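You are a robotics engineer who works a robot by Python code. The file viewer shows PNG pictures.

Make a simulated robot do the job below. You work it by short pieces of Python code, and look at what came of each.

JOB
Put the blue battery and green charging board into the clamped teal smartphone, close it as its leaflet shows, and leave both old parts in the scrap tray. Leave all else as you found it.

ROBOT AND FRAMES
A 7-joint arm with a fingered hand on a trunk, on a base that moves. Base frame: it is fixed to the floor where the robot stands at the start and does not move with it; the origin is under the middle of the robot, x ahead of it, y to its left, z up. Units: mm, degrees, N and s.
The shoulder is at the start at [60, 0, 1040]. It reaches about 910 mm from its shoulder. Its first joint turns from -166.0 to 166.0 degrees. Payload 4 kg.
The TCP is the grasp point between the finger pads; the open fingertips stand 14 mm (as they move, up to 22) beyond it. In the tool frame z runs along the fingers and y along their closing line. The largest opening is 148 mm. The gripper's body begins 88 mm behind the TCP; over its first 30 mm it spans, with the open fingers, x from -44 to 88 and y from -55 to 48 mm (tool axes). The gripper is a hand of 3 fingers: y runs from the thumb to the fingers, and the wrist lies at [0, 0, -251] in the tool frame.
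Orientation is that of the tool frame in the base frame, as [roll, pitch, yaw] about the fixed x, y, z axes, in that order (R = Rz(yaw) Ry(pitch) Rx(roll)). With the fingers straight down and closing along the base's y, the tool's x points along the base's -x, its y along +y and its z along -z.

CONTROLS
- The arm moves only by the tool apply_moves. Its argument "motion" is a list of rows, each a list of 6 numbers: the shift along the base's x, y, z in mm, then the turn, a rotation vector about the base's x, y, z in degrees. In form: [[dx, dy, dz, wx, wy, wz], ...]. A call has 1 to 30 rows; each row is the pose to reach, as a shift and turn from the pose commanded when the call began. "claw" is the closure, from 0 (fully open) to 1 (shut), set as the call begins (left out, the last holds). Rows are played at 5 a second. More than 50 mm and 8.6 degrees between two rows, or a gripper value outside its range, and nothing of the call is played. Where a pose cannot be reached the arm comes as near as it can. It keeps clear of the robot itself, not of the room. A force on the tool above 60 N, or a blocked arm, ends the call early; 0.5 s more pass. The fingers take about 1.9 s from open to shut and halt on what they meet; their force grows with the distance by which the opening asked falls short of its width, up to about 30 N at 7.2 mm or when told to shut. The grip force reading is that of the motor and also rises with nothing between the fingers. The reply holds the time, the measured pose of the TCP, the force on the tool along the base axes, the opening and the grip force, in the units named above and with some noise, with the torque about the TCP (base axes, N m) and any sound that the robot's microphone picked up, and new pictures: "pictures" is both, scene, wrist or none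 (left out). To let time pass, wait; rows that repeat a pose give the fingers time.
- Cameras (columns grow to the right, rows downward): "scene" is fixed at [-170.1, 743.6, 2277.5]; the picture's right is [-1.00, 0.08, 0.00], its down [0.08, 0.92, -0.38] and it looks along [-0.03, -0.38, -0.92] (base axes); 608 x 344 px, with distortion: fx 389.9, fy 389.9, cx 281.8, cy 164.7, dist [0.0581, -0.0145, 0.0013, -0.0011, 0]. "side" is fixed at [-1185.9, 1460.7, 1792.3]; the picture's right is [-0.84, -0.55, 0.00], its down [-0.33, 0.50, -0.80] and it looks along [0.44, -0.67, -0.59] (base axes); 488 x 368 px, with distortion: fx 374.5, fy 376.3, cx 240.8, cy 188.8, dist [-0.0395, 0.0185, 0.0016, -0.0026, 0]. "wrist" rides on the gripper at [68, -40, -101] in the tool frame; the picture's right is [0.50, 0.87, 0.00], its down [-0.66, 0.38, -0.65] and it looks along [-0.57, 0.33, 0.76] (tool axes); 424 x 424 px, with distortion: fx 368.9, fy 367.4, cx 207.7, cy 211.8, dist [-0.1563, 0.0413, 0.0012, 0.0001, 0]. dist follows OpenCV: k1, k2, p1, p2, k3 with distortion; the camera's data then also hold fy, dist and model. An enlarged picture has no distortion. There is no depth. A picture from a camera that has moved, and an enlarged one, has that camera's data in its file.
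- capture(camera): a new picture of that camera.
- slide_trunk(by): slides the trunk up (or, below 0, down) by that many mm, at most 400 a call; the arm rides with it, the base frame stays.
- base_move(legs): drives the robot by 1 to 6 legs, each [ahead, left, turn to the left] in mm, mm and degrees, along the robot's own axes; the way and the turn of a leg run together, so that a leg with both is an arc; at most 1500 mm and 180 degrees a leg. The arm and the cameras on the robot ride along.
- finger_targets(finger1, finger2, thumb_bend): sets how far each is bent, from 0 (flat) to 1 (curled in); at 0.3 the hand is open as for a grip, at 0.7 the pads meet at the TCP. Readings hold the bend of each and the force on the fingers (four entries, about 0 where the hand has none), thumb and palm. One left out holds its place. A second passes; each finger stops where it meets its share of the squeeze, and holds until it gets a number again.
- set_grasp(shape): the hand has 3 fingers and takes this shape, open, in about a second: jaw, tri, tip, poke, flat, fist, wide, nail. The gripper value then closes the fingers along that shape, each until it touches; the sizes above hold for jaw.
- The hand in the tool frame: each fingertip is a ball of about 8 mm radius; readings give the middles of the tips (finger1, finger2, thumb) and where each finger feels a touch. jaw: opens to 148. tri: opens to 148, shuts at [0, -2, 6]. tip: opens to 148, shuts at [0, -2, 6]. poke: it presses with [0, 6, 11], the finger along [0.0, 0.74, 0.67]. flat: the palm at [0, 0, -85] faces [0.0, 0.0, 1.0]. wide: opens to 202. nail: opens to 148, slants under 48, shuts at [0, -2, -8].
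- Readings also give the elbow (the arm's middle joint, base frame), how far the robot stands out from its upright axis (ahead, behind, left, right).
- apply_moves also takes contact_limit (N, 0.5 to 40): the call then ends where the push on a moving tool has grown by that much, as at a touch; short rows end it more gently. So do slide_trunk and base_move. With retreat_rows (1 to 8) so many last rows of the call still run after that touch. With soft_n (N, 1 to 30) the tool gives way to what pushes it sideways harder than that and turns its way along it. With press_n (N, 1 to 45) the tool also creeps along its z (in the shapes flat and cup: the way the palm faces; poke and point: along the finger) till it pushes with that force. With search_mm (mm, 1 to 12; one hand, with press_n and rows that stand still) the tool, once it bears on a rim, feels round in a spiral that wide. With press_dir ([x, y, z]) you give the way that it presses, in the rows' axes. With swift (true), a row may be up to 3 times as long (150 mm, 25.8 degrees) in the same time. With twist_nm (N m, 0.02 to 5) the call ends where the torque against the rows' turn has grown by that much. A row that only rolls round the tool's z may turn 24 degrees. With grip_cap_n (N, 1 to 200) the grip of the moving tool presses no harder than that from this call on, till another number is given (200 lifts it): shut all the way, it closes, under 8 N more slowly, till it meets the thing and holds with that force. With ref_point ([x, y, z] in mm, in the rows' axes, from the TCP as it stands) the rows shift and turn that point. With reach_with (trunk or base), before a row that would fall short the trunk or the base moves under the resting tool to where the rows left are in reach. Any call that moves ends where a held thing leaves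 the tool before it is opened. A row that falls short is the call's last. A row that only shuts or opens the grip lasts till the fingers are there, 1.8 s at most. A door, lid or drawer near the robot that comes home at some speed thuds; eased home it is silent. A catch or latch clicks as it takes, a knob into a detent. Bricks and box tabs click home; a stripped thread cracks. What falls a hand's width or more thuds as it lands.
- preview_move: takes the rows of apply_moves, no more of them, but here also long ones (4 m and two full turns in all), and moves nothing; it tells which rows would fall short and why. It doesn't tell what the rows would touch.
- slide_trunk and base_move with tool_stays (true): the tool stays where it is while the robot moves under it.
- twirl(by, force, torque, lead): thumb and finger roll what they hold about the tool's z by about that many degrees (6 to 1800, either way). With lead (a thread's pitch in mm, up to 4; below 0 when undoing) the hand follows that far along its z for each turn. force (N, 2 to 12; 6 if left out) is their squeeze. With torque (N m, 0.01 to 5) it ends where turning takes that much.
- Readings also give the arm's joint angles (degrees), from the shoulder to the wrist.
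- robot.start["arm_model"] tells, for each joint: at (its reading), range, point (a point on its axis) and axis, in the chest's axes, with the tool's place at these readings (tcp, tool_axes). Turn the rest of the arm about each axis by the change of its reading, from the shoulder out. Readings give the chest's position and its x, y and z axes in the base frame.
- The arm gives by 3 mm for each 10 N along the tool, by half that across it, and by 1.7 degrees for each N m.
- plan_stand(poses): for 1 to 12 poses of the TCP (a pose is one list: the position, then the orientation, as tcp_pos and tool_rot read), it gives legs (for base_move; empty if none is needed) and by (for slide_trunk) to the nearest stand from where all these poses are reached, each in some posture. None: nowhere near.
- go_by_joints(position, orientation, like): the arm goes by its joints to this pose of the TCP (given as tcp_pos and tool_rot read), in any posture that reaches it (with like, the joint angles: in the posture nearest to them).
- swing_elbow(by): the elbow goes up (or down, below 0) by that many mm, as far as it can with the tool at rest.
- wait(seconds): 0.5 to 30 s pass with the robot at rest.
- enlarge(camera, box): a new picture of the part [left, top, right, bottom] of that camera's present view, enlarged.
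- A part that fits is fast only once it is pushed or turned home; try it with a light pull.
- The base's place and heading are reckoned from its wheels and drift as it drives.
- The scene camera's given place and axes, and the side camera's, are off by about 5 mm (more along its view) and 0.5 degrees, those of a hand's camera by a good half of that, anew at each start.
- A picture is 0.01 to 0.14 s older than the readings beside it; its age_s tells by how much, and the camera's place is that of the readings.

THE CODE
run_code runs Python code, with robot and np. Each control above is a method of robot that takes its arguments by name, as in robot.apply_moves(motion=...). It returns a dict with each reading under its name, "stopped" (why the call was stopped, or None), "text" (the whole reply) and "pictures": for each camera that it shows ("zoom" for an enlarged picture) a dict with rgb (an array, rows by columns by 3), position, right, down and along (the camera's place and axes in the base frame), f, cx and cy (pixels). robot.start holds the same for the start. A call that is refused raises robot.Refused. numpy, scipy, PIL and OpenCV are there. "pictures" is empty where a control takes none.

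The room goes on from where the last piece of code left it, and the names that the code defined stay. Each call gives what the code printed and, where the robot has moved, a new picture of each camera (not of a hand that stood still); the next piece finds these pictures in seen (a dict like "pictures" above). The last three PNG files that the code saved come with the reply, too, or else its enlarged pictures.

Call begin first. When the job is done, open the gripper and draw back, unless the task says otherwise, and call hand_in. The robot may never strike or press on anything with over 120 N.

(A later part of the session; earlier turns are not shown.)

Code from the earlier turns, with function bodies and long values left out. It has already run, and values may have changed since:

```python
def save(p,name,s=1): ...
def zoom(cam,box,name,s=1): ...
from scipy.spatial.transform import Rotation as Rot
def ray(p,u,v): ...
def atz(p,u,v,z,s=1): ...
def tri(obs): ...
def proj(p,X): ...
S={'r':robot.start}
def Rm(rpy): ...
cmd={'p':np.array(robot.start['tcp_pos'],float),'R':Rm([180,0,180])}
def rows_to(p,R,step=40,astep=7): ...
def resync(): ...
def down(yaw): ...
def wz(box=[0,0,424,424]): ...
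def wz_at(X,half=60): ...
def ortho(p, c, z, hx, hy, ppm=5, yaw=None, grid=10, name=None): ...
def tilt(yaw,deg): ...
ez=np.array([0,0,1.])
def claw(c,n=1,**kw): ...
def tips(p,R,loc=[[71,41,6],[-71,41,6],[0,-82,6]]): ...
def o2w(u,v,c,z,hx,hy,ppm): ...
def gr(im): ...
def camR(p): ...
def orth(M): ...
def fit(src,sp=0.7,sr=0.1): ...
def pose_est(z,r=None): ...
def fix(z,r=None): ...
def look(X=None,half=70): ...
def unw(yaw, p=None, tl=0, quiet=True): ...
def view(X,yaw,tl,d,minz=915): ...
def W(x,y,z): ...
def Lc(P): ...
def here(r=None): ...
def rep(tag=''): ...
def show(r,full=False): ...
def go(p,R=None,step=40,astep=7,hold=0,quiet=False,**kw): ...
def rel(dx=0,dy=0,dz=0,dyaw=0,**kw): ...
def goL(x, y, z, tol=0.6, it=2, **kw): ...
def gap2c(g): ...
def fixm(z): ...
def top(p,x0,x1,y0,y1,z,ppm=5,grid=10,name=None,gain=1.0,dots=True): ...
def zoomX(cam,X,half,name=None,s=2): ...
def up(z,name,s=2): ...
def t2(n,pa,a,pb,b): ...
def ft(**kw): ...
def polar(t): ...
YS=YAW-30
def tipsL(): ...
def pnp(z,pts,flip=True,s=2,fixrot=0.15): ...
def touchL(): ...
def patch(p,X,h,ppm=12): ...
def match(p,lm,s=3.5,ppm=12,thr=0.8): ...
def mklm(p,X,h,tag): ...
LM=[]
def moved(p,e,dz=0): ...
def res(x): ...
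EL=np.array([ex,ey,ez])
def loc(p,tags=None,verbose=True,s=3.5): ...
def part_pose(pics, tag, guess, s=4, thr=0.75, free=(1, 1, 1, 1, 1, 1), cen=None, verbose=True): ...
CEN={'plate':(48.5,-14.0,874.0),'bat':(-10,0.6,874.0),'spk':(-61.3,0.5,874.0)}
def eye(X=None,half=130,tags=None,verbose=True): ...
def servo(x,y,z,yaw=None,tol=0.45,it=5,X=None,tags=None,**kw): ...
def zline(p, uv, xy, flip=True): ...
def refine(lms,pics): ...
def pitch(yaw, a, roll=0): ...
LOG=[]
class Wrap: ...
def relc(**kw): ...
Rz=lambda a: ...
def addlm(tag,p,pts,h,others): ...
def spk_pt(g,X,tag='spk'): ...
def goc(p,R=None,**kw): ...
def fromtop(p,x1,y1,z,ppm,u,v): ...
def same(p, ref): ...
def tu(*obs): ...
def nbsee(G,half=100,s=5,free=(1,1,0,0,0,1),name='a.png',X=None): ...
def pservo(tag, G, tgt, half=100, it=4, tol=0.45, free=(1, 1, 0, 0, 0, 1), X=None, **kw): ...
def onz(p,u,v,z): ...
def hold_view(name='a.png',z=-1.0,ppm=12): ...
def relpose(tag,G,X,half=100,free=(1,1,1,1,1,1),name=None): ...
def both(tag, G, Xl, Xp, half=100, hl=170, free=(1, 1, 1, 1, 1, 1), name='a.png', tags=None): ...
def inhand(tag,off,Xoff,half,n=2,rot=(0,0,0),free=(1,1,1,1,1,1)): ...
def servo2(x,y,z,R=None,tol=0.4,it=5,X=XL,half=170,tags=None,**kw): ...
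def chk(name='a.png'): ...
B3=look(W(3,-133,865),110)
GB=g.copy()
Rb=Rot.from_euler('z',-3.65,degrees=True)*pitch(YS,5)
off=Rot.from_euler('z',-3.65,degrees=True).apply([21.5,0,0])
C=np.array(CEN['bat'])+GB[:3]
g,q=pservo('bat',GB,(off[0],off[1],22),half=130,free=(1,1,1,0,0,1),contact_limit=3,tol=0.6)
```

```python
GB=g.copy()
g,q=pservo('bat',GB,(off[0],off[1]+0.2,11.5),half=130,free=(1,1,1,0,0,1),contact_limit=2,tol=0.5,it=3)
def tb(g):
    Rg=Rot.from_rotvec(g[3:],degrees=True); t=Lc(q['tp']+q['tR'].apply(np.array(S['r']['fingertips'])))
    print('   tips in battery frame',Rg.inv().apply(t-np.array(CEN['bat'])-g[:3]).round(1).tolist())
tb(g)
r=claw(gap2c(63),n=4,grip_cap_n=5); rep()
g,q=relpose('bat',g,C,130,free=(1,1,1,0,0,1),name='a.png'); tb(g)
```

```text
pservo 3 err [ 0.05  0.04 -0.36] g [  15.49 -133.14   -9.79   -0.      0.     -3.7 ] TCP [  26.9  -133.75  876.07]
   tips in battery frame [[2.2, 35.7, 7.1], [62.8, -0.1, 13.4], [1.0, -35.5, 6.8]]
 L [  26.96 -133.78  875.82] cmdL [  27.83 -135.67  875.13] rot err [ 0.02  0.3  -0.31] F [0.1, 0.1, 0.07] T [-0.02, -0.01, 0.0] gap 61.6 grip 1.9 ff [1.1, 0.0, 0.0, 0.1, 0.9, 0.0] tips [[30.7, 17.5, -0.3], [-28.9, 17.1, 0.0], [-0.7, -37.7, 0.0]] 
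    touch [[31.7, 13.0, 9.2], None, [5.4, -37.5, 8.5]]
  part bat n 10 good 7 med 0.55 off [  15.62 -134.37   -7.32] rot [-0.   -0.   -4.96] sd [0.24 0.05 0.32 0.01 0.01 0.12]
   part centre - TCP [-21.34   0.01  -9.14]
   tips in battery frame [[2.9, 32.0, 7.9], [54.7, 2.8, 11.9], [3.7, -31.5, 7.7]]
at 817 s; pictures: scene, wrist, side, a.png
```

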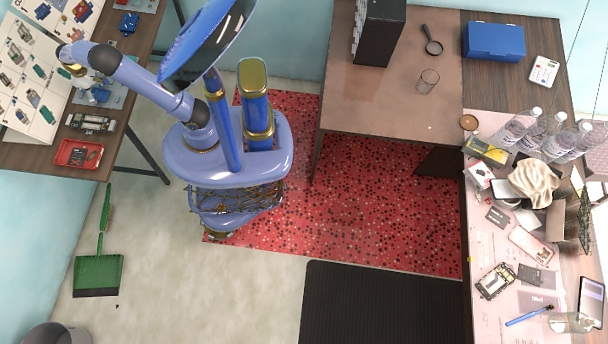

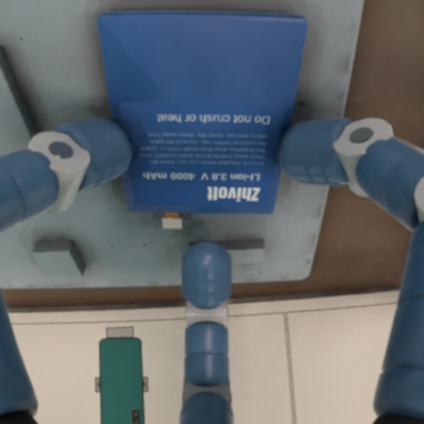

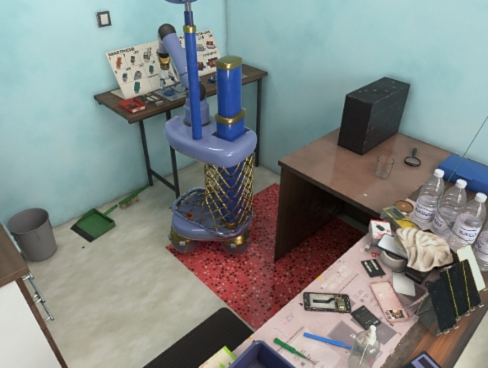

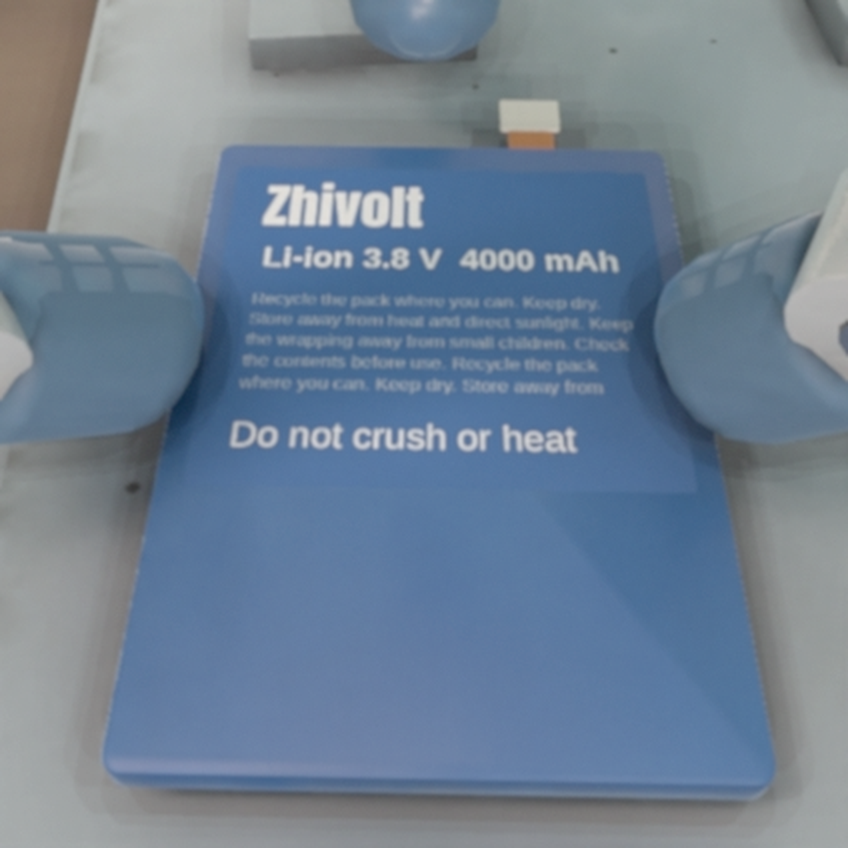

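```python
def bat(g,name='a.png',half=130):
    global q
    g2,q=relpose('bat',g,np.array(CEN['bat'])+g[:3]+[5,0,0],half,name=name)
    if g2 is None: return g
    tb(g2)
    t=S['r'].get('touch')
    if t:
        Rg=Rot.from_rotvec(g2[3:],degrees=True)
        print('   touch',[None if a is None else Rg.inv().apply(Lc(q['tp']+q['tR'].apply(a))-np.array(CEN['bat'])-g2[:3]).round(1).tolist() for a in t])
    return g2
g=bat(g)
r=claw(gap2c(56),n=5,grip_cap_n=5); rep()
g=bat(g,'b.png')
```

```text
part bat n 11 good 9 med 0.04 off [  16.45 -134.38   -8.66] rot [ 0.07 -1.16 -4.93] sd [0.14 0.03 0.22 0.23 0.24 0.1 ]
   part centre - TCP [-20.51   0.   -10.48]
   tips in battery frame [[2.3, 32.0, 9.2], [54.1, 2.7, 12.1], [3.0, -31.5, 9.0]]
   touch [[-0.2, 28.5, -0.5], None, [-1.7, -28.4, 0.2]]
 L [  26.94 -133.74  876.02] cmdL [  27.83 -135.67  875.13] rot err [ 0.02  0.31 -0.31] F [-0.04, 0.06, -0.05] T [0.0, 0.01, 0.04] gap 55.1 grip 5.6 ff [0.1, 0.0, 0.0, 0.0, 0.0, 0.0] tips [[27.7, 16.2, -2.8], [-26.6, 15.8, -4.0], [0.5, -33.7, -2.9]] STOP stopped in row 3: the held thing left the tool; the commanded pose is now the measured one
    stopped in row 3 the held thing left the tool; the commanded pose is now the measured one
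  part bat n 9 good 9 med 0.05 off [  15.72 -134.45   -9.76] rot [ 0.02  0.1  -3.67] sd [0.14 0.03 0.23 0.23 0.23 0.1 ]
   part centre - TCP [-21.23  -0.11 -11.78]
   tips in battery frame [[5.2, 29.4, 13.2], [51.7, 1.7, 18.4], [3.5, -27.4, 13.3]]
at 818 s; pictures: scene, wrist, side, a.png, b.png
```

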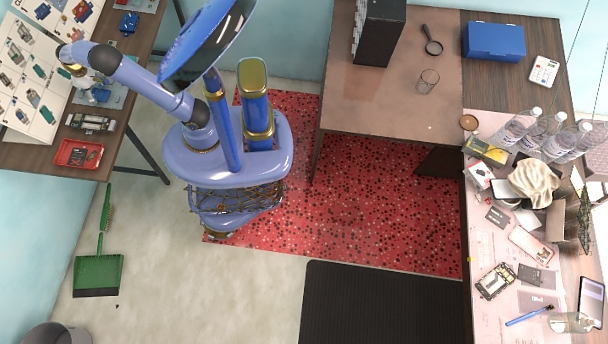

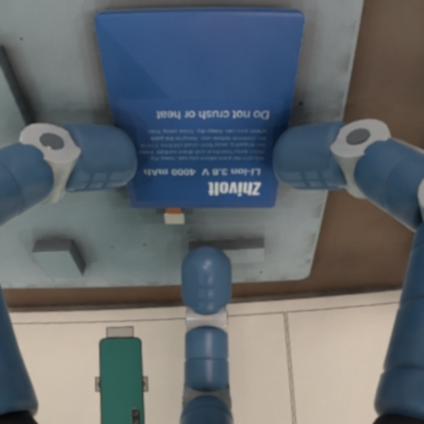

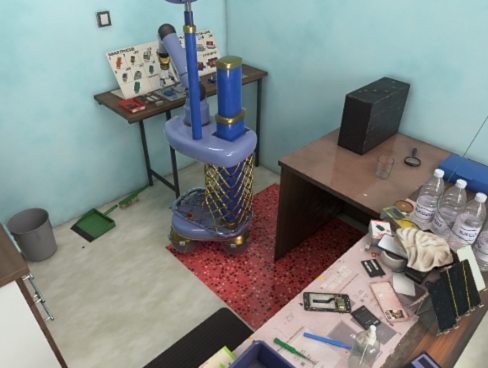

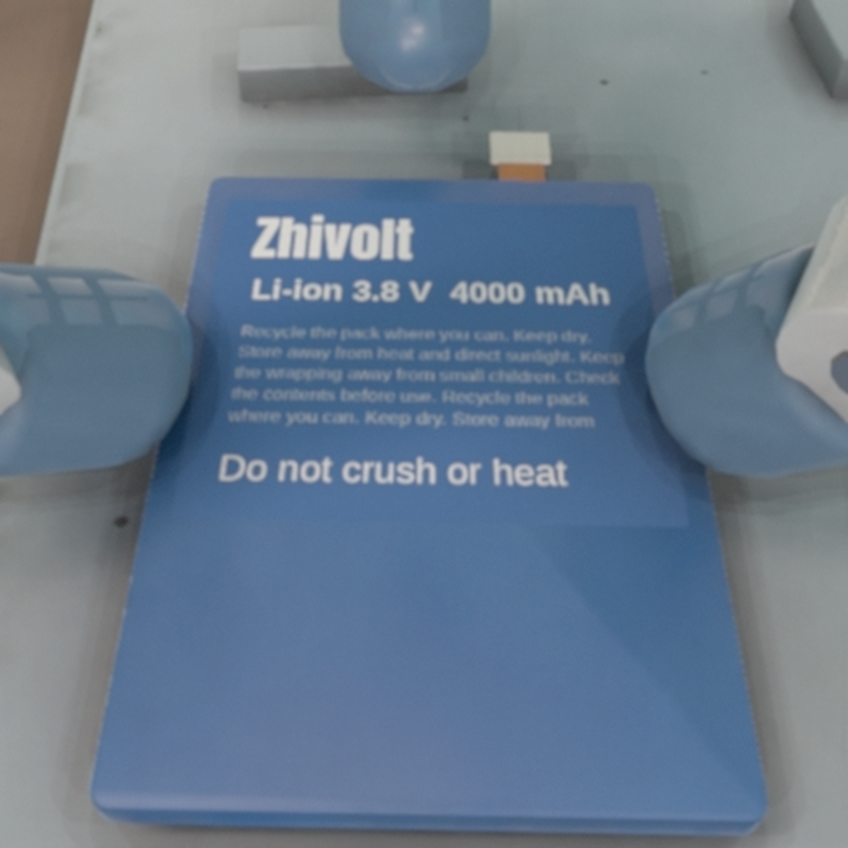

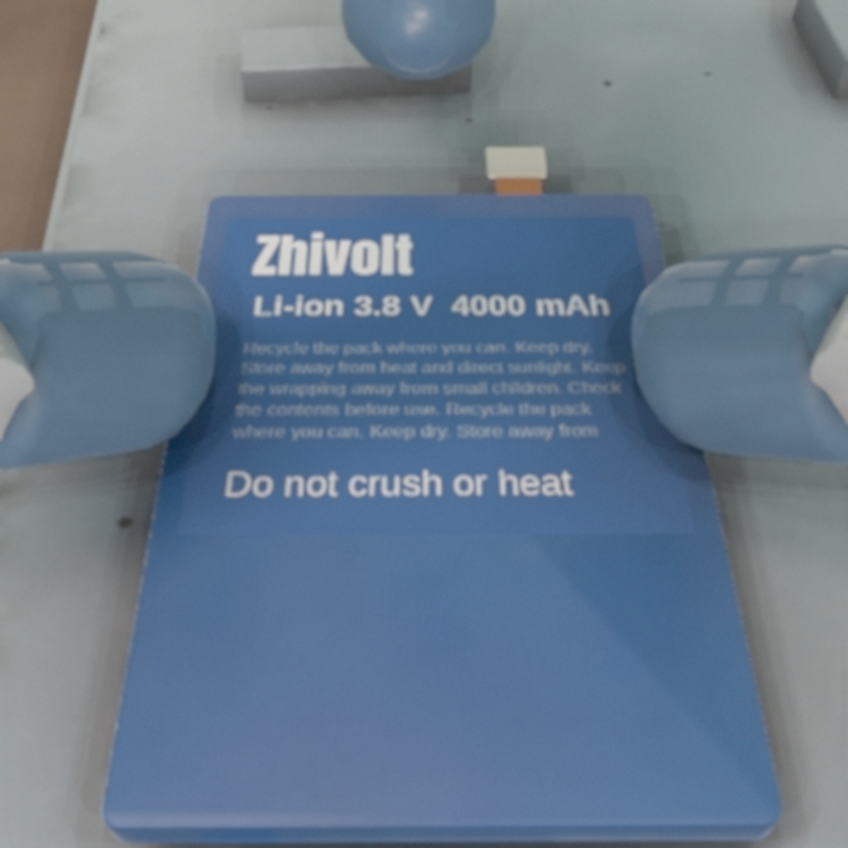

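```python
GB=g.copy(); C=np.array(CEN['bat'])+GB[:3]
r=rel(dz=12,step=4,hold=1,quiet=True)
r=claw(gap2c(65),n=3); print(polar(S['r']['fingertips']),S['r']['finger_gap'])
Rb=Rot.from_euler('z',-3.65,degrees=True)*pitch(YS,15)
off=Rot.from_euler('z',-3.65,degrees=True).apply([19.8,0,0])
r=go(cmd['p']+EL.T@np.array([-1.7,0,0]),Rb,astep=3,hold=2,quiet=True)
g,q=pservo('bat',GB,(off[0],off[1],19),half=130,free=(1,1,1,0,0,1),contact_limit=2,tol=0.5,it=3); tb(g)
r=rel(dz=-9,step=0.5,contact_limit=1.6,hold=2)
g=bat(g)
```

```text
[(40.5, 1.8), (40.5, 2.5), (41.3, 2.0)] 63.7
  pservo 2 err [-0.16 -0.14  0.31] g [  15.76 -135.13   -9.19    0.02    0.1    -3.62] TCP [  25.69 -135.65  883.5 ]
   tips in battery frame [[1.0, 35.3, 11.8], [59.7, -0.8, 26.5], [0.3, -35.6, 11.7]]
 L [  26.27 -136.37  874.98] cmdL [  27.13 -137.54  874.24] rot err [ 0.06  0.56 -0.29] F [-0.3, 0.2, 1.6] T [0.01, 0.02, 0.01] gap 64.7 grip 0.0 ff [0.5, 0.0, 0.1, 0.1, 0.6, 0.1] tips [[35.8, 21.5, 2.9], [-35.4, 19.6, 2.5], [-0.1, -41.3, 2.0]] STOP stopped in row 17: the force on the tool changed by as much as was asked; the commanded pose now lies on the row's line, as far along as the tool got
    touch [[32.6, 15.0, 5.0], None, [3.9, -35.6, 5.2]]
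    stopped in row 17 the force on the tool changed by as much as was asked; the commanded pose now lies on the row's line, as far along as the tool got
  part bat n 9 good 9 med 0.02 off [  15.96 -135.25  -10.15] rot [ 0.04  0.15 -3.71] sd [0.16 0.03 0.18 0.17 0.17 0.1 ]
   part centre - TCP [-20.31   1.72 -11.14]
   tips in battery frame [[1.6, 36.2, 3.2], [60.1, -1.3, 19.0], [0.8, -36.1, 4.2]]
   touch [[1.7, 28.9, 1.1], None, [1.1, -29.2, 0.9]]
at 827 s; pictures: scene, wrist, side, a.png
```

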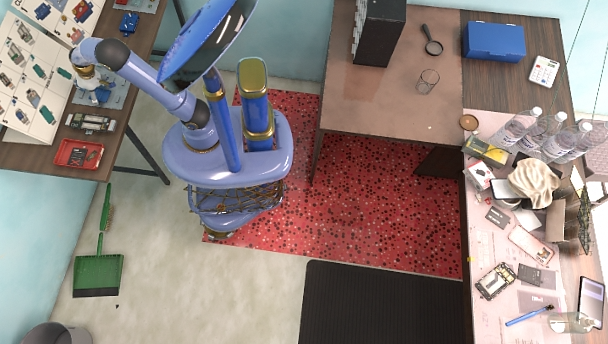

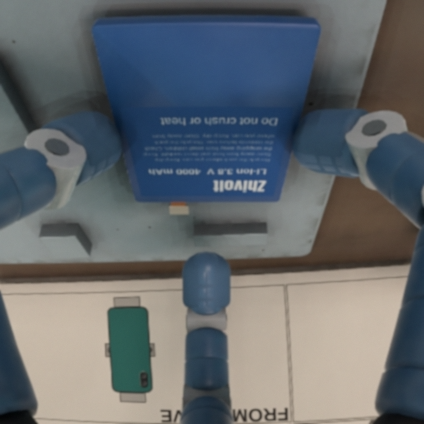

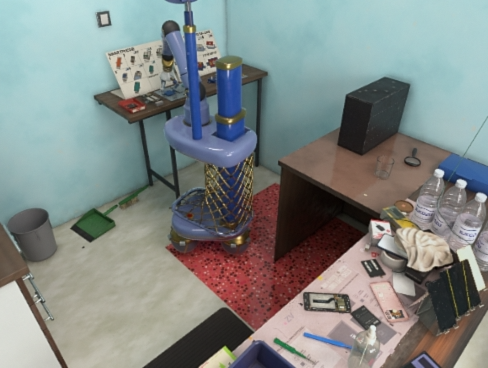

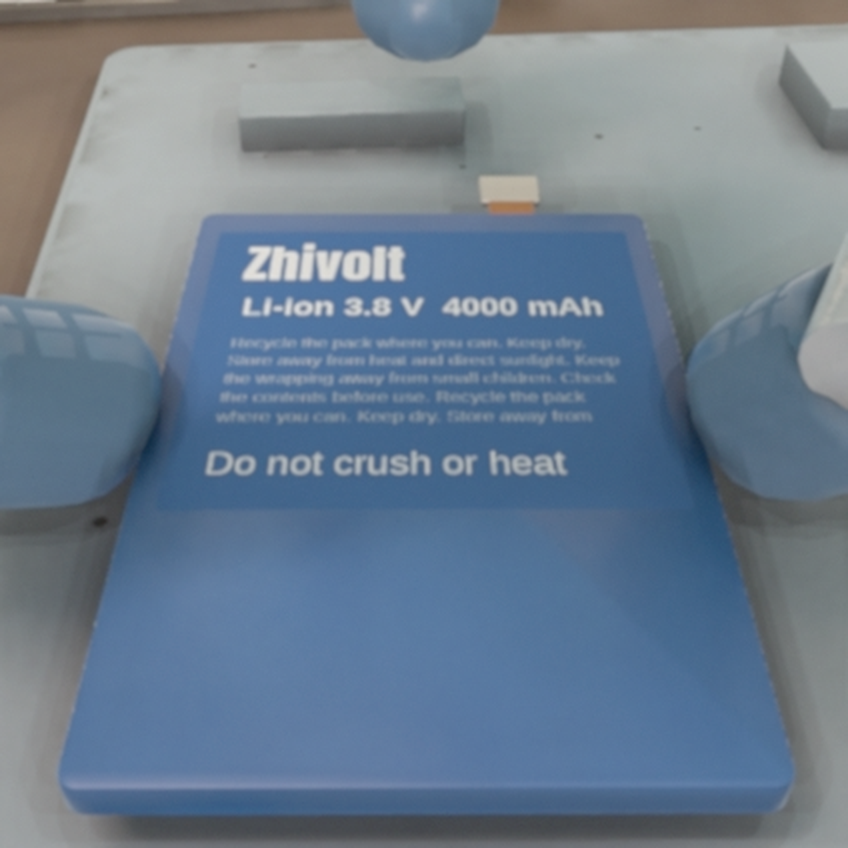

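```python
r=claw(gap2c(60),n=5,grip_cap_n=5); rep()
g=bat(g)
```

```text
L [  26.2  -136.54  874.98] cmdL [  27.13 -137.54  874.24] rot err [ 0.04  0.57 -0.28] F [-0.11, 0.01, 1.3] T [-0.03, 0.04, 0.02] gap 61.4 grip 4.7 ff [2.9, 0.1, 0.1, 0.0, 4.6, 0.0] tips [[31.1, 19.6, 1.5], [-28.4, 15.8, -0.9], [0.4, -36.1, -1.0]] 
    touch [[29.5, 15.8, 4.6], None, [3.9, -35.7, 7.9]]
  part bat n 9 good 9 med 0.04 off [  17.96 -136.47   -9.92] rot [ 1.83  0.22 -5.96] sd [0.17 0.03 0.18 0.17 0.17 0.1 ]
   part centre - TCP [-18.25   0.67 -10.9 ]
   tips in battery frame [[0.8, 33.3, 4.0], [49.3, 2.5, 20.1], [1.2, -30.2, 8.3]]
   touch [[1.3, 29.1, 1.1], None, [0.7, -28.5, -1.1]]
at 829 s; pictures: scene, wrist, side, a.png
```

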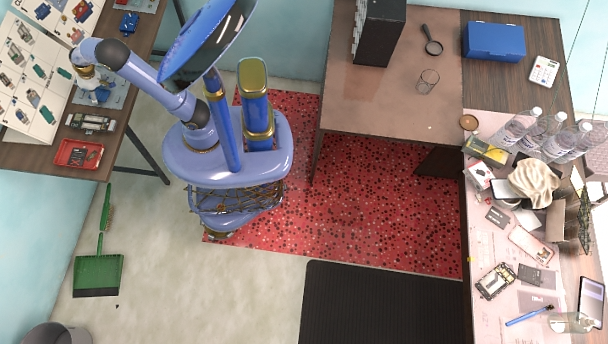

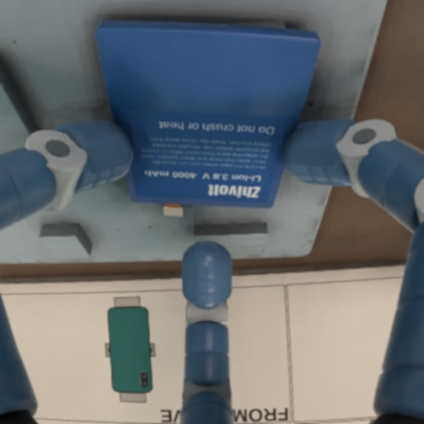

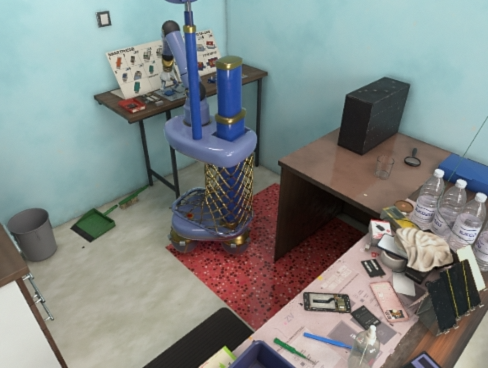

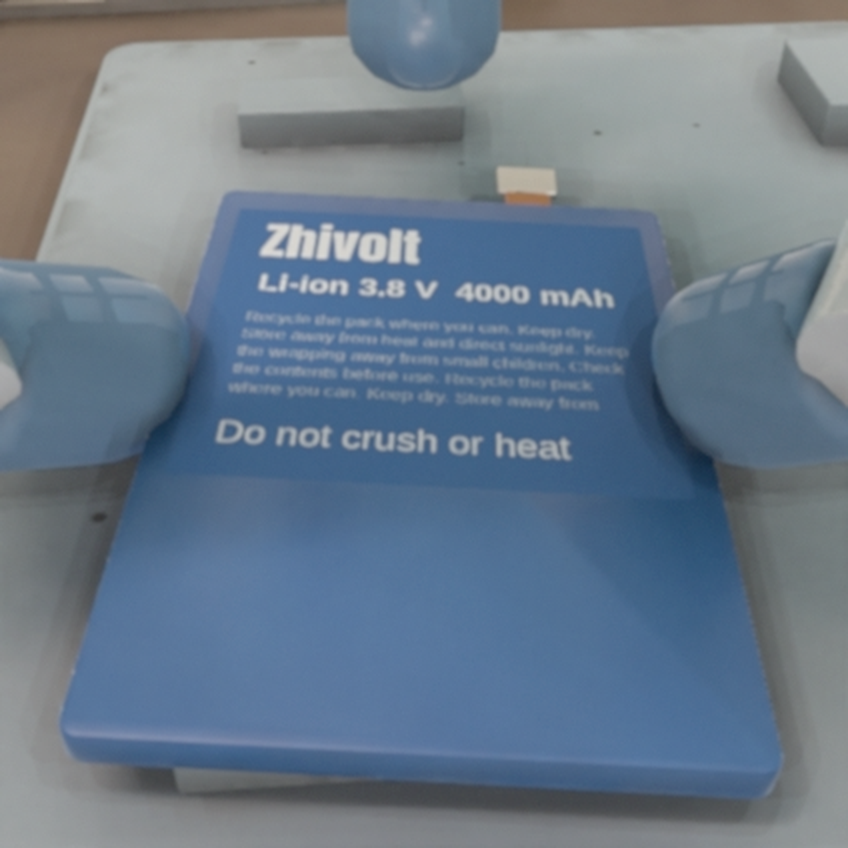

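```python
r=relc(dz=7,step=0.8,hold=3)
g=bat(g+[0,0,6,0,0,0])
r=robot.wait(seconds=2); S['r']=r
g=bat(g)
```

```text
L [  27.54 -137.05  883.91] cmdL [  27.27 -136.94  884.  ] rot err [ 0.06  0.   -0.04] F [-0.58, -0.4, 0.38] T [0.02, -0.01, -0.04] gap 59.3 grip 0.0 ff [0.0, 0.0, 0.0, 0.1, 0.0, 0.0] tips [[32.6, 19.3, -1.0], [-33.2, 18.1, -0.7], [0.1, -38.3, -0.7]] STOP stopped in row 12: the held thing left the tool; the commanded pose is now the measured one
    stopped in row 12 the held thing left the tool; the commanded pose is now the measured one
 L [  26.24 -136.61  880.78] cmdL [  27.13 -137.54  881.24] rot err [-0.06  0.02 -0.24] F [0.14, -0.48, 0.38] T [-0.02, -0.01, 0.0] gap 59.3 grip 0.1 ff [0.0, 0.0, 0.0, 0.1, 0.0, 0.1] tips [[32.6, 19.3, -1.0], [-33.2, 18.1, -0.7], [0.1, -38.3, -0.7]] 
  part: only 2
  part: only 2
at 835 s; pictures: scene, wrist, side, a.png
```

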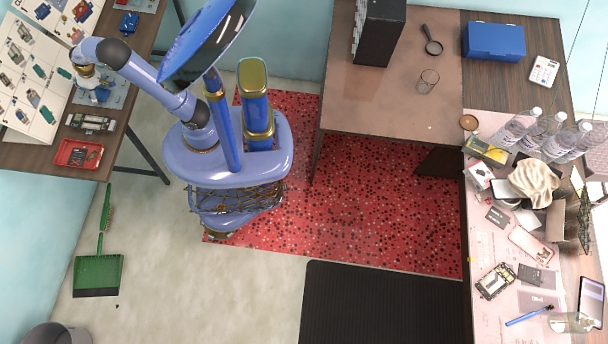

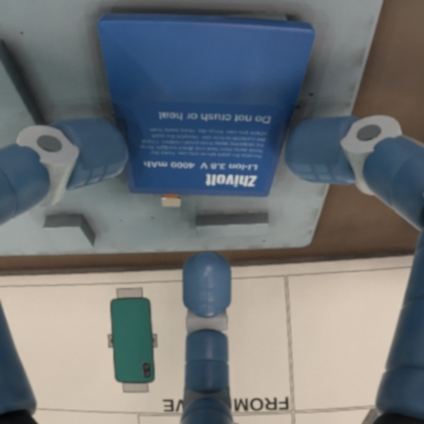

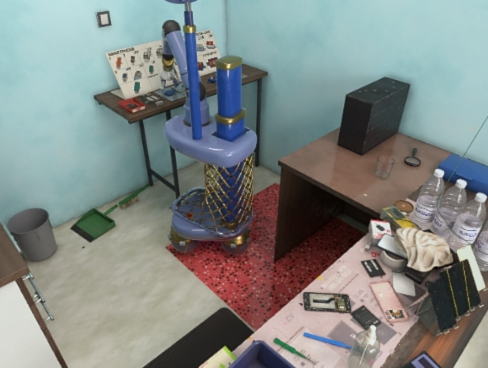

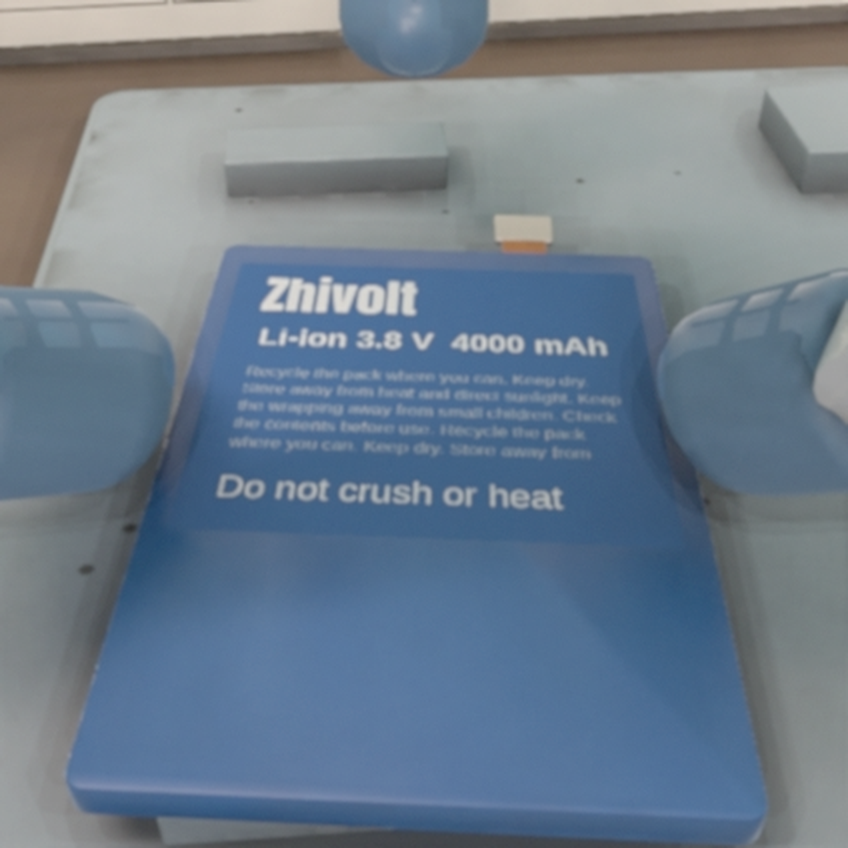

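```python
r=rel(dz=35,step=6,hold=1,quiet=True)
r=robot.set_grasp(shape='tri'); S['r']=r
r=go(cmd['p'],down(YS-6),astep=4,hold=2,quiet=True); S['yaw']=YS-6
r=claw(gap2c(82),n=4,grip_cap_n=4); print(polar(S['r']['fingertips']),S['r']['finger_gap'],S['r']['bend'])
g=bat(np.array([17,-137,-9.8,0,0,-6.]))
```

```text
[(47.9, 5.9), (48.5, 5.5), (48.7, 6.0)] 82.5 [0.48, 0.48, 0.48]
  part bat n 9 good 9 med 0.06 off [  18.22 -137.04  -10.08] rot [-0.03  0.1  -6.49] sd [0.16 0.05 0.41 0.4  0.43 0.13]
   part centre - TCP [-18.54   0.57 -51.2 ]
   tips in battery frame [[-6.0, 42.7, 45.2], [66.9, 2.3, 45.9], [-5.6, -40.9, 45.3]]
at 841 s; pictures: scene, wrist, side, a.png
```

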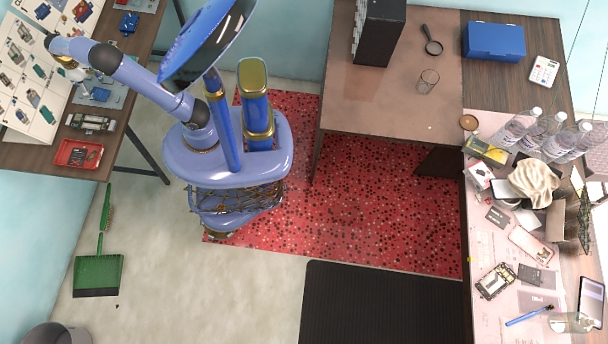

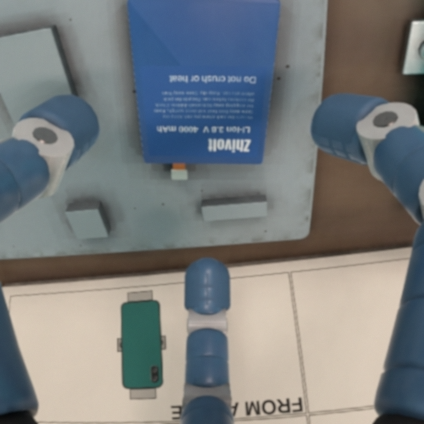

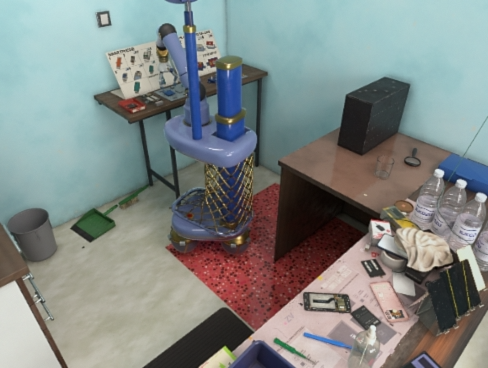

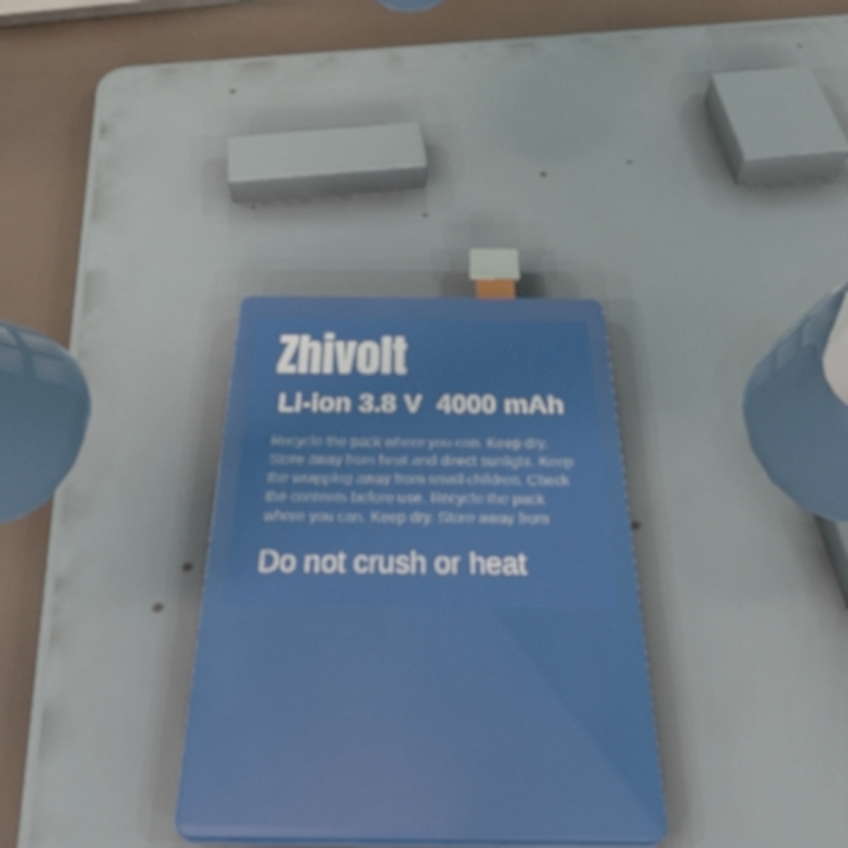

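```python
GB=g.copy(); print([onz(q,*uv,862).round(1) for uv in [(228,140),(422,123),(427,163),(229,181)]])
r=claw(gap2c(75),n=4); print(polar(S['r']['fingertips']),S['r']['finger_gap'])
Rg=Rot.from_euler('z',-6.5,degrees=True); S['yaw']=YS-6.5
off=Rg.apply([17,1.0,0])
r=go(cmd['p']-22*ez,down(YS-6.5),step=6,hold=2,quiet=True)
g,q=pservo('bat',GB,(off[0],off[1],19),half=130,free=(1,1,1,0,0,1),contact_limit=2,tol=0.5,it=3); tb(g)
r=rel(dz=-12,step=0.7,contact_limit=1.8,hold=2)
g=bat(g)
```

```text
[array([  83.5, -109.5,  862. ]), array([  84. , -145.1,  862. ]), array([  74.4, -144.9,  862. ]), array([  73.8, -109.7,  862. ])]
[(46.3, 5.3), (46.7, 6.2), (46.1, 5.6)] 75.2
  pservo 1 err [-0.19 -0.2   0.33] g [  19.09 -137.35  -10.04   -0.03    0.1    -6.6 ] TCP [  26.28 -137.48  882.63]
   tips in battery frame [[-5.4, 41.7, 13.4], [63.9, 1.2, 12.5], [-5.8, -38.8, 13.2]]
 L [  25.89 -139.67  872.9 ] cmdL [  25.04 -138.23  871.61] rot err [-0.18  0.02 -0.02] F [-0.14, 0.14, 0.4] T [0.01, -0.01, -0.02] gap 75.3 grip 0.0 ff [0.0, 0.6, 0.0, 0.1, 0.0, 0.0] tips [[39.7, 23.8, 5.3], [-38.8, 22.6, 5.7], [-0.1, -46.1, 5.6]] 
    touch [None, [-42.2, 25.8, 10.7], None]
  part bat n 9 good 9 med 0.04 off [  19.21 -138.1    -8.92] rot [-0.04  0.12 -6.58] sd [0.13 0.04 0.23 0.24 0.25 0.1 ]
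   part centre - TCP [-16.68   2.18  -7.82]
   tips in battery frame [[-5.7, 40.2, 2.4], [61.7, -0.0, 2.3], [-6.1, -40.3, 2.3]]
   touch [None, [66.3, 1.0, -2.7], None]
at 850 s; pictures: scene, wrist, side, a.png
```

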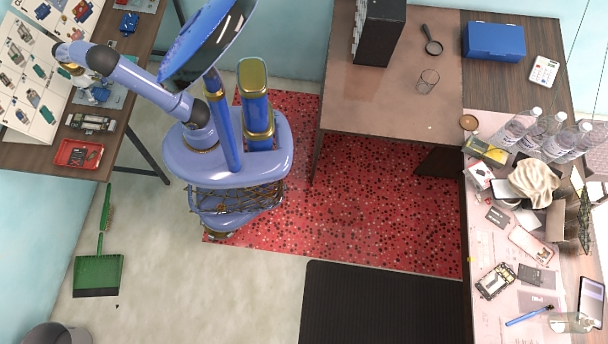

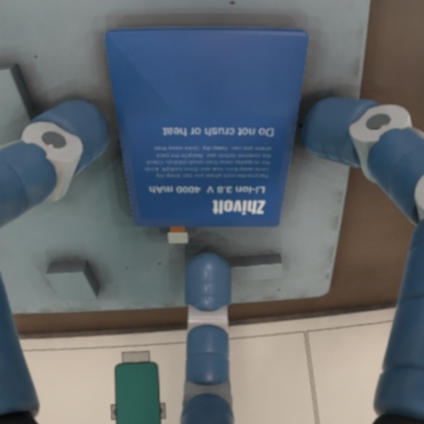

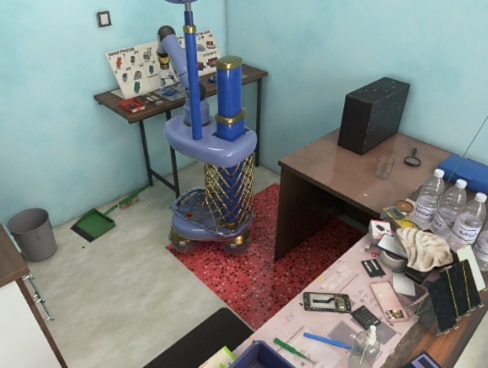

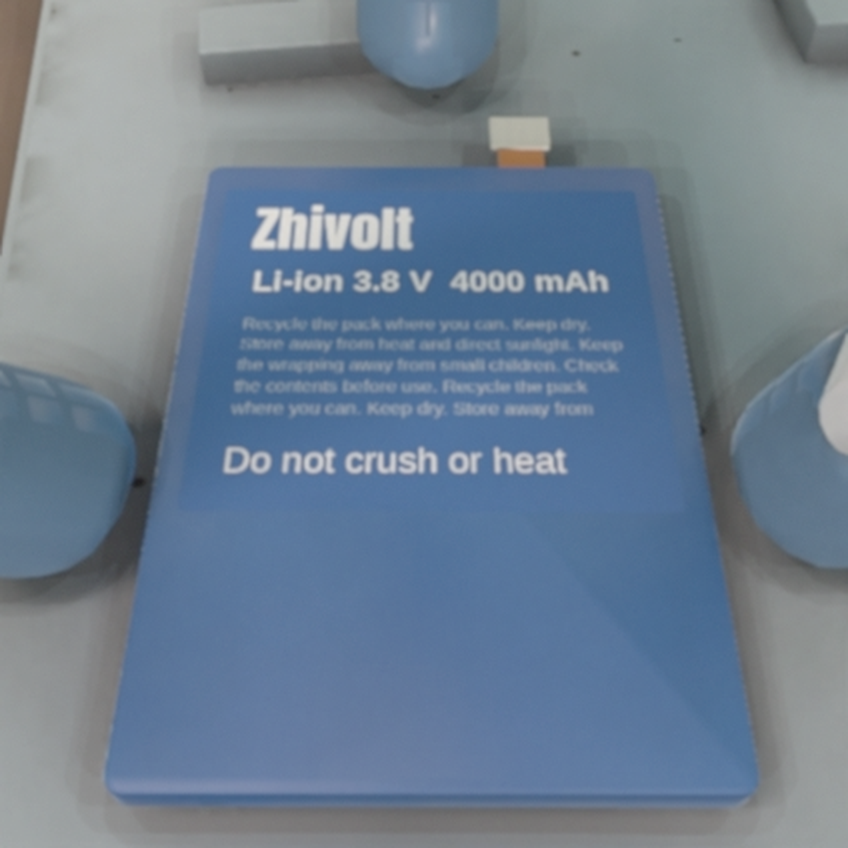

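```python
r=rel(dx=-2,dy=1.0,hold=1,quiet=True); r=rel(dz=-1.7,step=0.5,contact_limit=1.8,hold=2)
g=bat(g)
r=claw(1,n=3,grip_cap_n=3); r=robot.wait(seconds=1.5); S['r']=r; rep()
g=bat(g)
```

```text
L [  23.5  -137.08  870.86] cmdL [  23.04 -137.23  871.46] rot err [-0.15  0.04  0.  ] F [-0.52, 0.63, 0.97] T [0.04, 0.03, 0.05] gap 75.0 grip 0.1 ff [0.0, 1.4, 0.0, 0.0, 0.1, 0.0] tips [[39.7, 23.8, 5.3], [-38.8, 22.6, 5.7], [-0.1, -46.1, 5.6]] STOP stopped in row 6: the force on the tool changed by as much as was asked; the commanded pose now lies on the row's line, as far along as the tool got
    touch [None, [-43.0, 29.4, 10.6], None]
    stopped in row 6 the force on the tool changed by as much as was asked; the commanded pose now lies on the row's line, as far along as the tool got
  part bat n 9 good 9 med 0.03 off [  18.65 -137.76   -9.12] rot [ 0.01  0.12 -6.54] sd [0.14 0.04 0.23 0.23 0.24 0.1 ]
   part centre - TCP [-14.85  -0.08  -5.98]
   tips in battery frame [[-7.8, 42.2, 0.5], [59.6, 2.0, 0.4], [-8.2, -38.2, 0.5]]
   touch [None, [66.7, 5.7, -4.5], None]
 L [  23.85 -137.08  870.6 ] cmdL [  23.04 -137.23  871.46] rot err [-0.14  0.06  0.01] F [0.19, -0.1, -0.11] T [0.01, 0.0, -0.01] gap 59.1 grip 2.6 ff [2.6, 2.0, 0.1, 0.0, 2.5, 0.1] tips [[35.3, 20.9, 5.6], [-22.4, 13.0, 5.0], [-0.8, -39.6, 6.2]] 
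    touch [[32.5, 15.3, 5.9], [-17.1, 9.6, 5.4], [3.7, -34.9, 5.8]]
  part bat n 9 good 9 med 0.04 off [  16.58 -135.19   -8.97] rot [ 0.03 -0.17 -6.91] sd [0.13 0.04 0.22 0.24 0.25 0.1 ]
   part centre - TCP [-17.27   2.5   -5.57]
   tips in battery frame [[-2.9, 35.2, -0.1], [43.3, -0.2, 0.4], [-1.4, -35.3, -0.5]]
   touch [[-3.3, 28.9, -0.4], [37.1, -0.5, 0.1], [-3.0, -28.9, -0.1]]
at 855 s; pictures: scene, wrist, side, a.png
```

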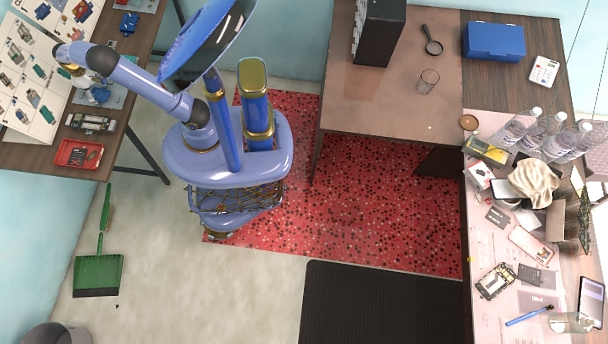

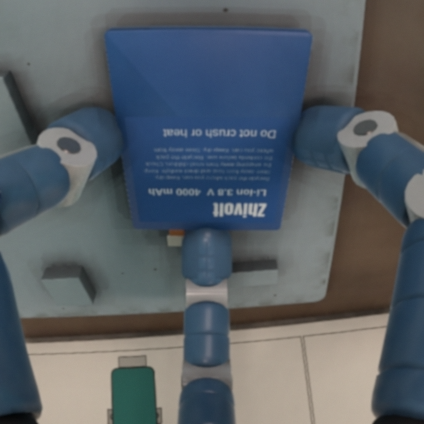

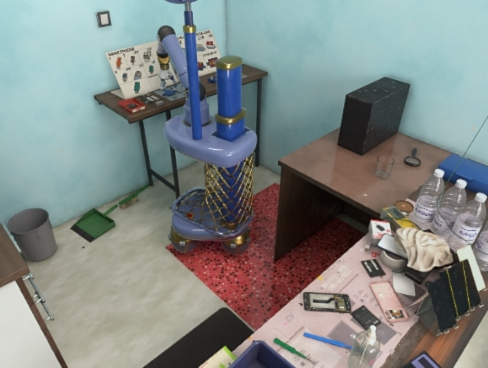

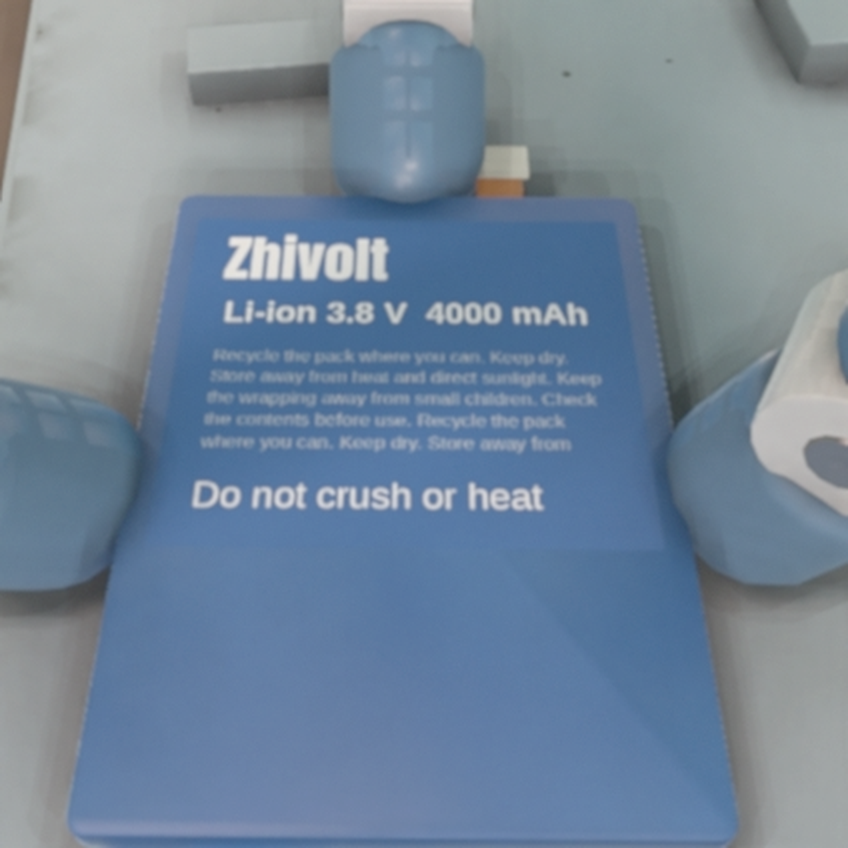

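```python
r=relc(dz=8,step=0.8,hold=3)
g=bat(g+[0,0,8,0,0,0])
r=robot.wait(seconds=3); S['r']=r
g=bat(g)
```

```text
L [  23.22 -137.64  877.62] cmdL [  23.04 -137.23  879.46] rot err [-0.17  0.08 -0.01] F [0.08, -0.01, -0.47] T [0.02, -0.01, -0.02] gap 58.3 grip 3.2 ff [2.6, 1.6, 0.0, 0.1, 2.7, 0.0] tips [[35.3, 20.9, 5.6], [-22.8, 12.9, 5.2], [-0.8, -39.6, 6.2]] 
    touch [[32.1, 14.4, 6.0], [-16.7, 9.6, 6.5], [2.8, -34.8, 5.8]]
  part bat n 9 good 9 med 0.04 off [  15.95 -135.82   -2.47] rot [-0.78 -0.03 -6.83] sd [0.13 0.03 0.23 0.23 0.24 0.1 ]
   part centre - TCP [-17.28   2.43  -6.09]
   tips in battery frame [[-2.9, 35.3, 0.9], [43.6, -0.5, 0.8], [-1.5, -35.2, -0.5]]
   touch [[-3.3, 28.0, 0.4], [36.7, -0.3, -0.5], [-2.2, -29.2, 0.0]]
  part bat n 9 good 9 med 0.05 off [  15.81 -135.82   -2.41] rot [-0.75 -0.05 -6.47] sd [0.13 0.04 0.23 0.24 0.25 0.1 ]
   part centre - TCP [-17.4    2.37  -6.08]
   tips in battery frame [[-3.1, 35.1, 0.4], [42.9, -0.6, 0.1], [-1.6, -35.1, -0.5]]
   touch [[-2.7, 28.5, 0.7], [37.4, -0.6, -0.2], [-2.1, -29.2, -0.3]]
at 861 s; pictures: scene, wrist, side, a.png
```

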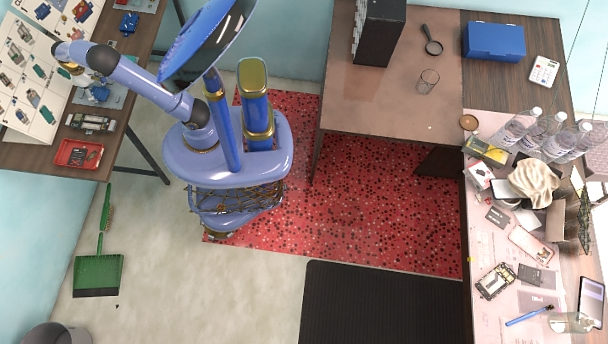

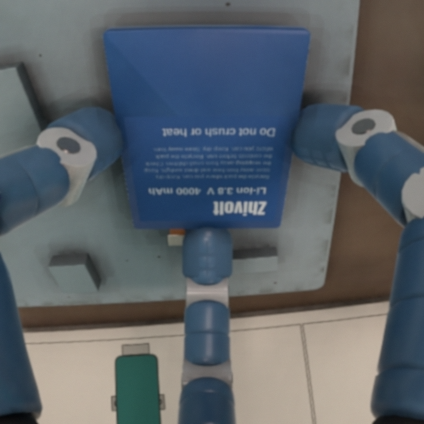

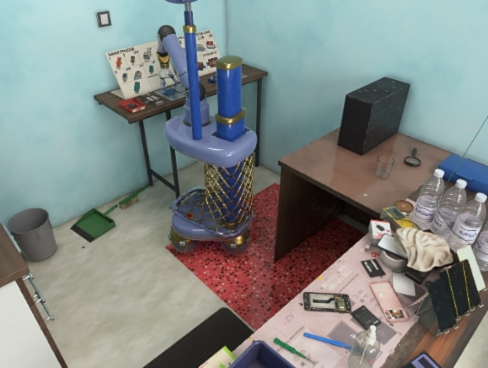

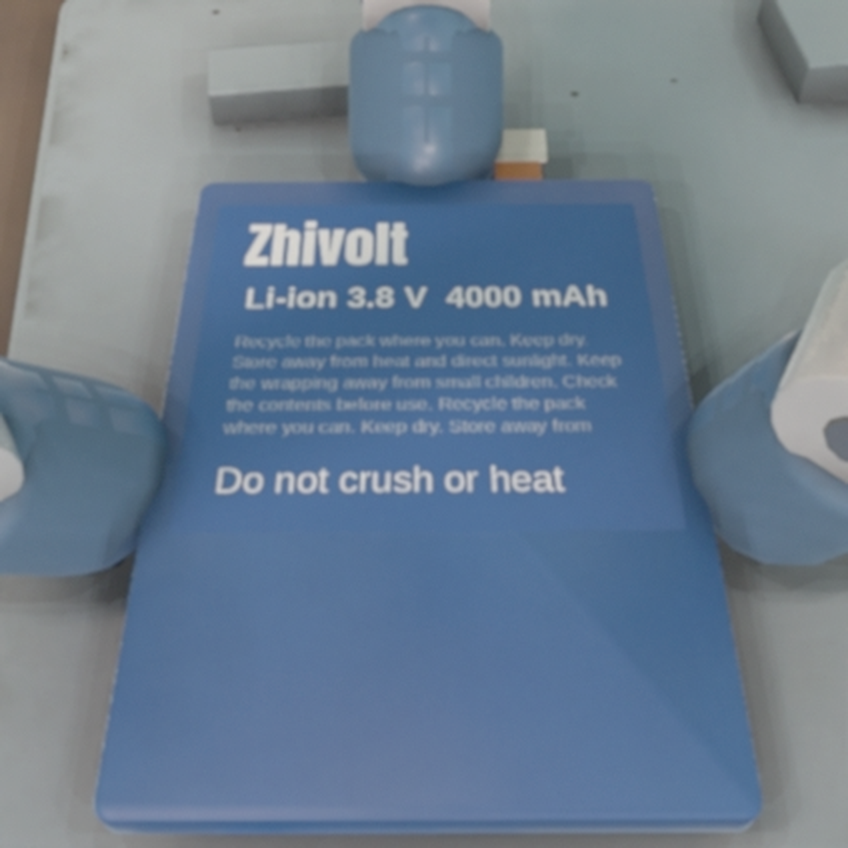

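```python
ACT={'pcb','pcb2','cam','clip','spk'}
r=relc(dz=30,step=3,hold=0,quiet=True)
S['yaw']=YS
r=goc(W(7,0,908),down(YS),step=8,astep=1,hold=2,quiet=True)
r=goc(W(6.5,0,903),pitch(YS,7,0.7),step=2,astep=1.5,hold=3)
def bat2(g,name='a.png',half=190):
    global q
    q=loc(look(W(-5,0,876),half)); up(q,name)
    g2=part_pose([q],'bat',g,thr=0.7)
    if g2 is not None: tb(g2)
    return g2
g=bat2(np.array([0,0,21,0,-7,0.]))
```

```text
L [  8.33   0.92 901.4 ] cmdL [  6.5  -0.  903. ] rot err [-0.23 -0.21  0.11] F [0.1, -0.31, -0.5] T [0.01, -0.04, -0.04] gap 58.0 grip 3.0 ff [2.8, 1.3, 0.0, 0.1, 2.7, 0.0] tips [[35.6, 20.4, 6.0], [-22.0, 12.5, 5.9], [-0.8, -39.6, 6.2]] 
    touch [[32.2, 15.2, 5.8], [-16.2, 10.3, 6.2], [2.9, -34.9, 6.2]]
  loc n 3 good 2 med 0.05 shift [-0.31  0.43 -0.42] TCP [  8.01   1.37 900.97]
  part bat n 10 good 9 med 0.03 off [ 1.23  1.16 18.57] rot [-0.02 -7.51  0.13] sd [0.24 0.05 0.32 0.35 0.37 0.17]
   tips in battery frame [[-2.9, 35.1, 0.6], [43.0, -0.6, 0.1], [-1.4, -35.0, -0.3]]
at 869 s; pictures: scene, wrist, side, a.png
```

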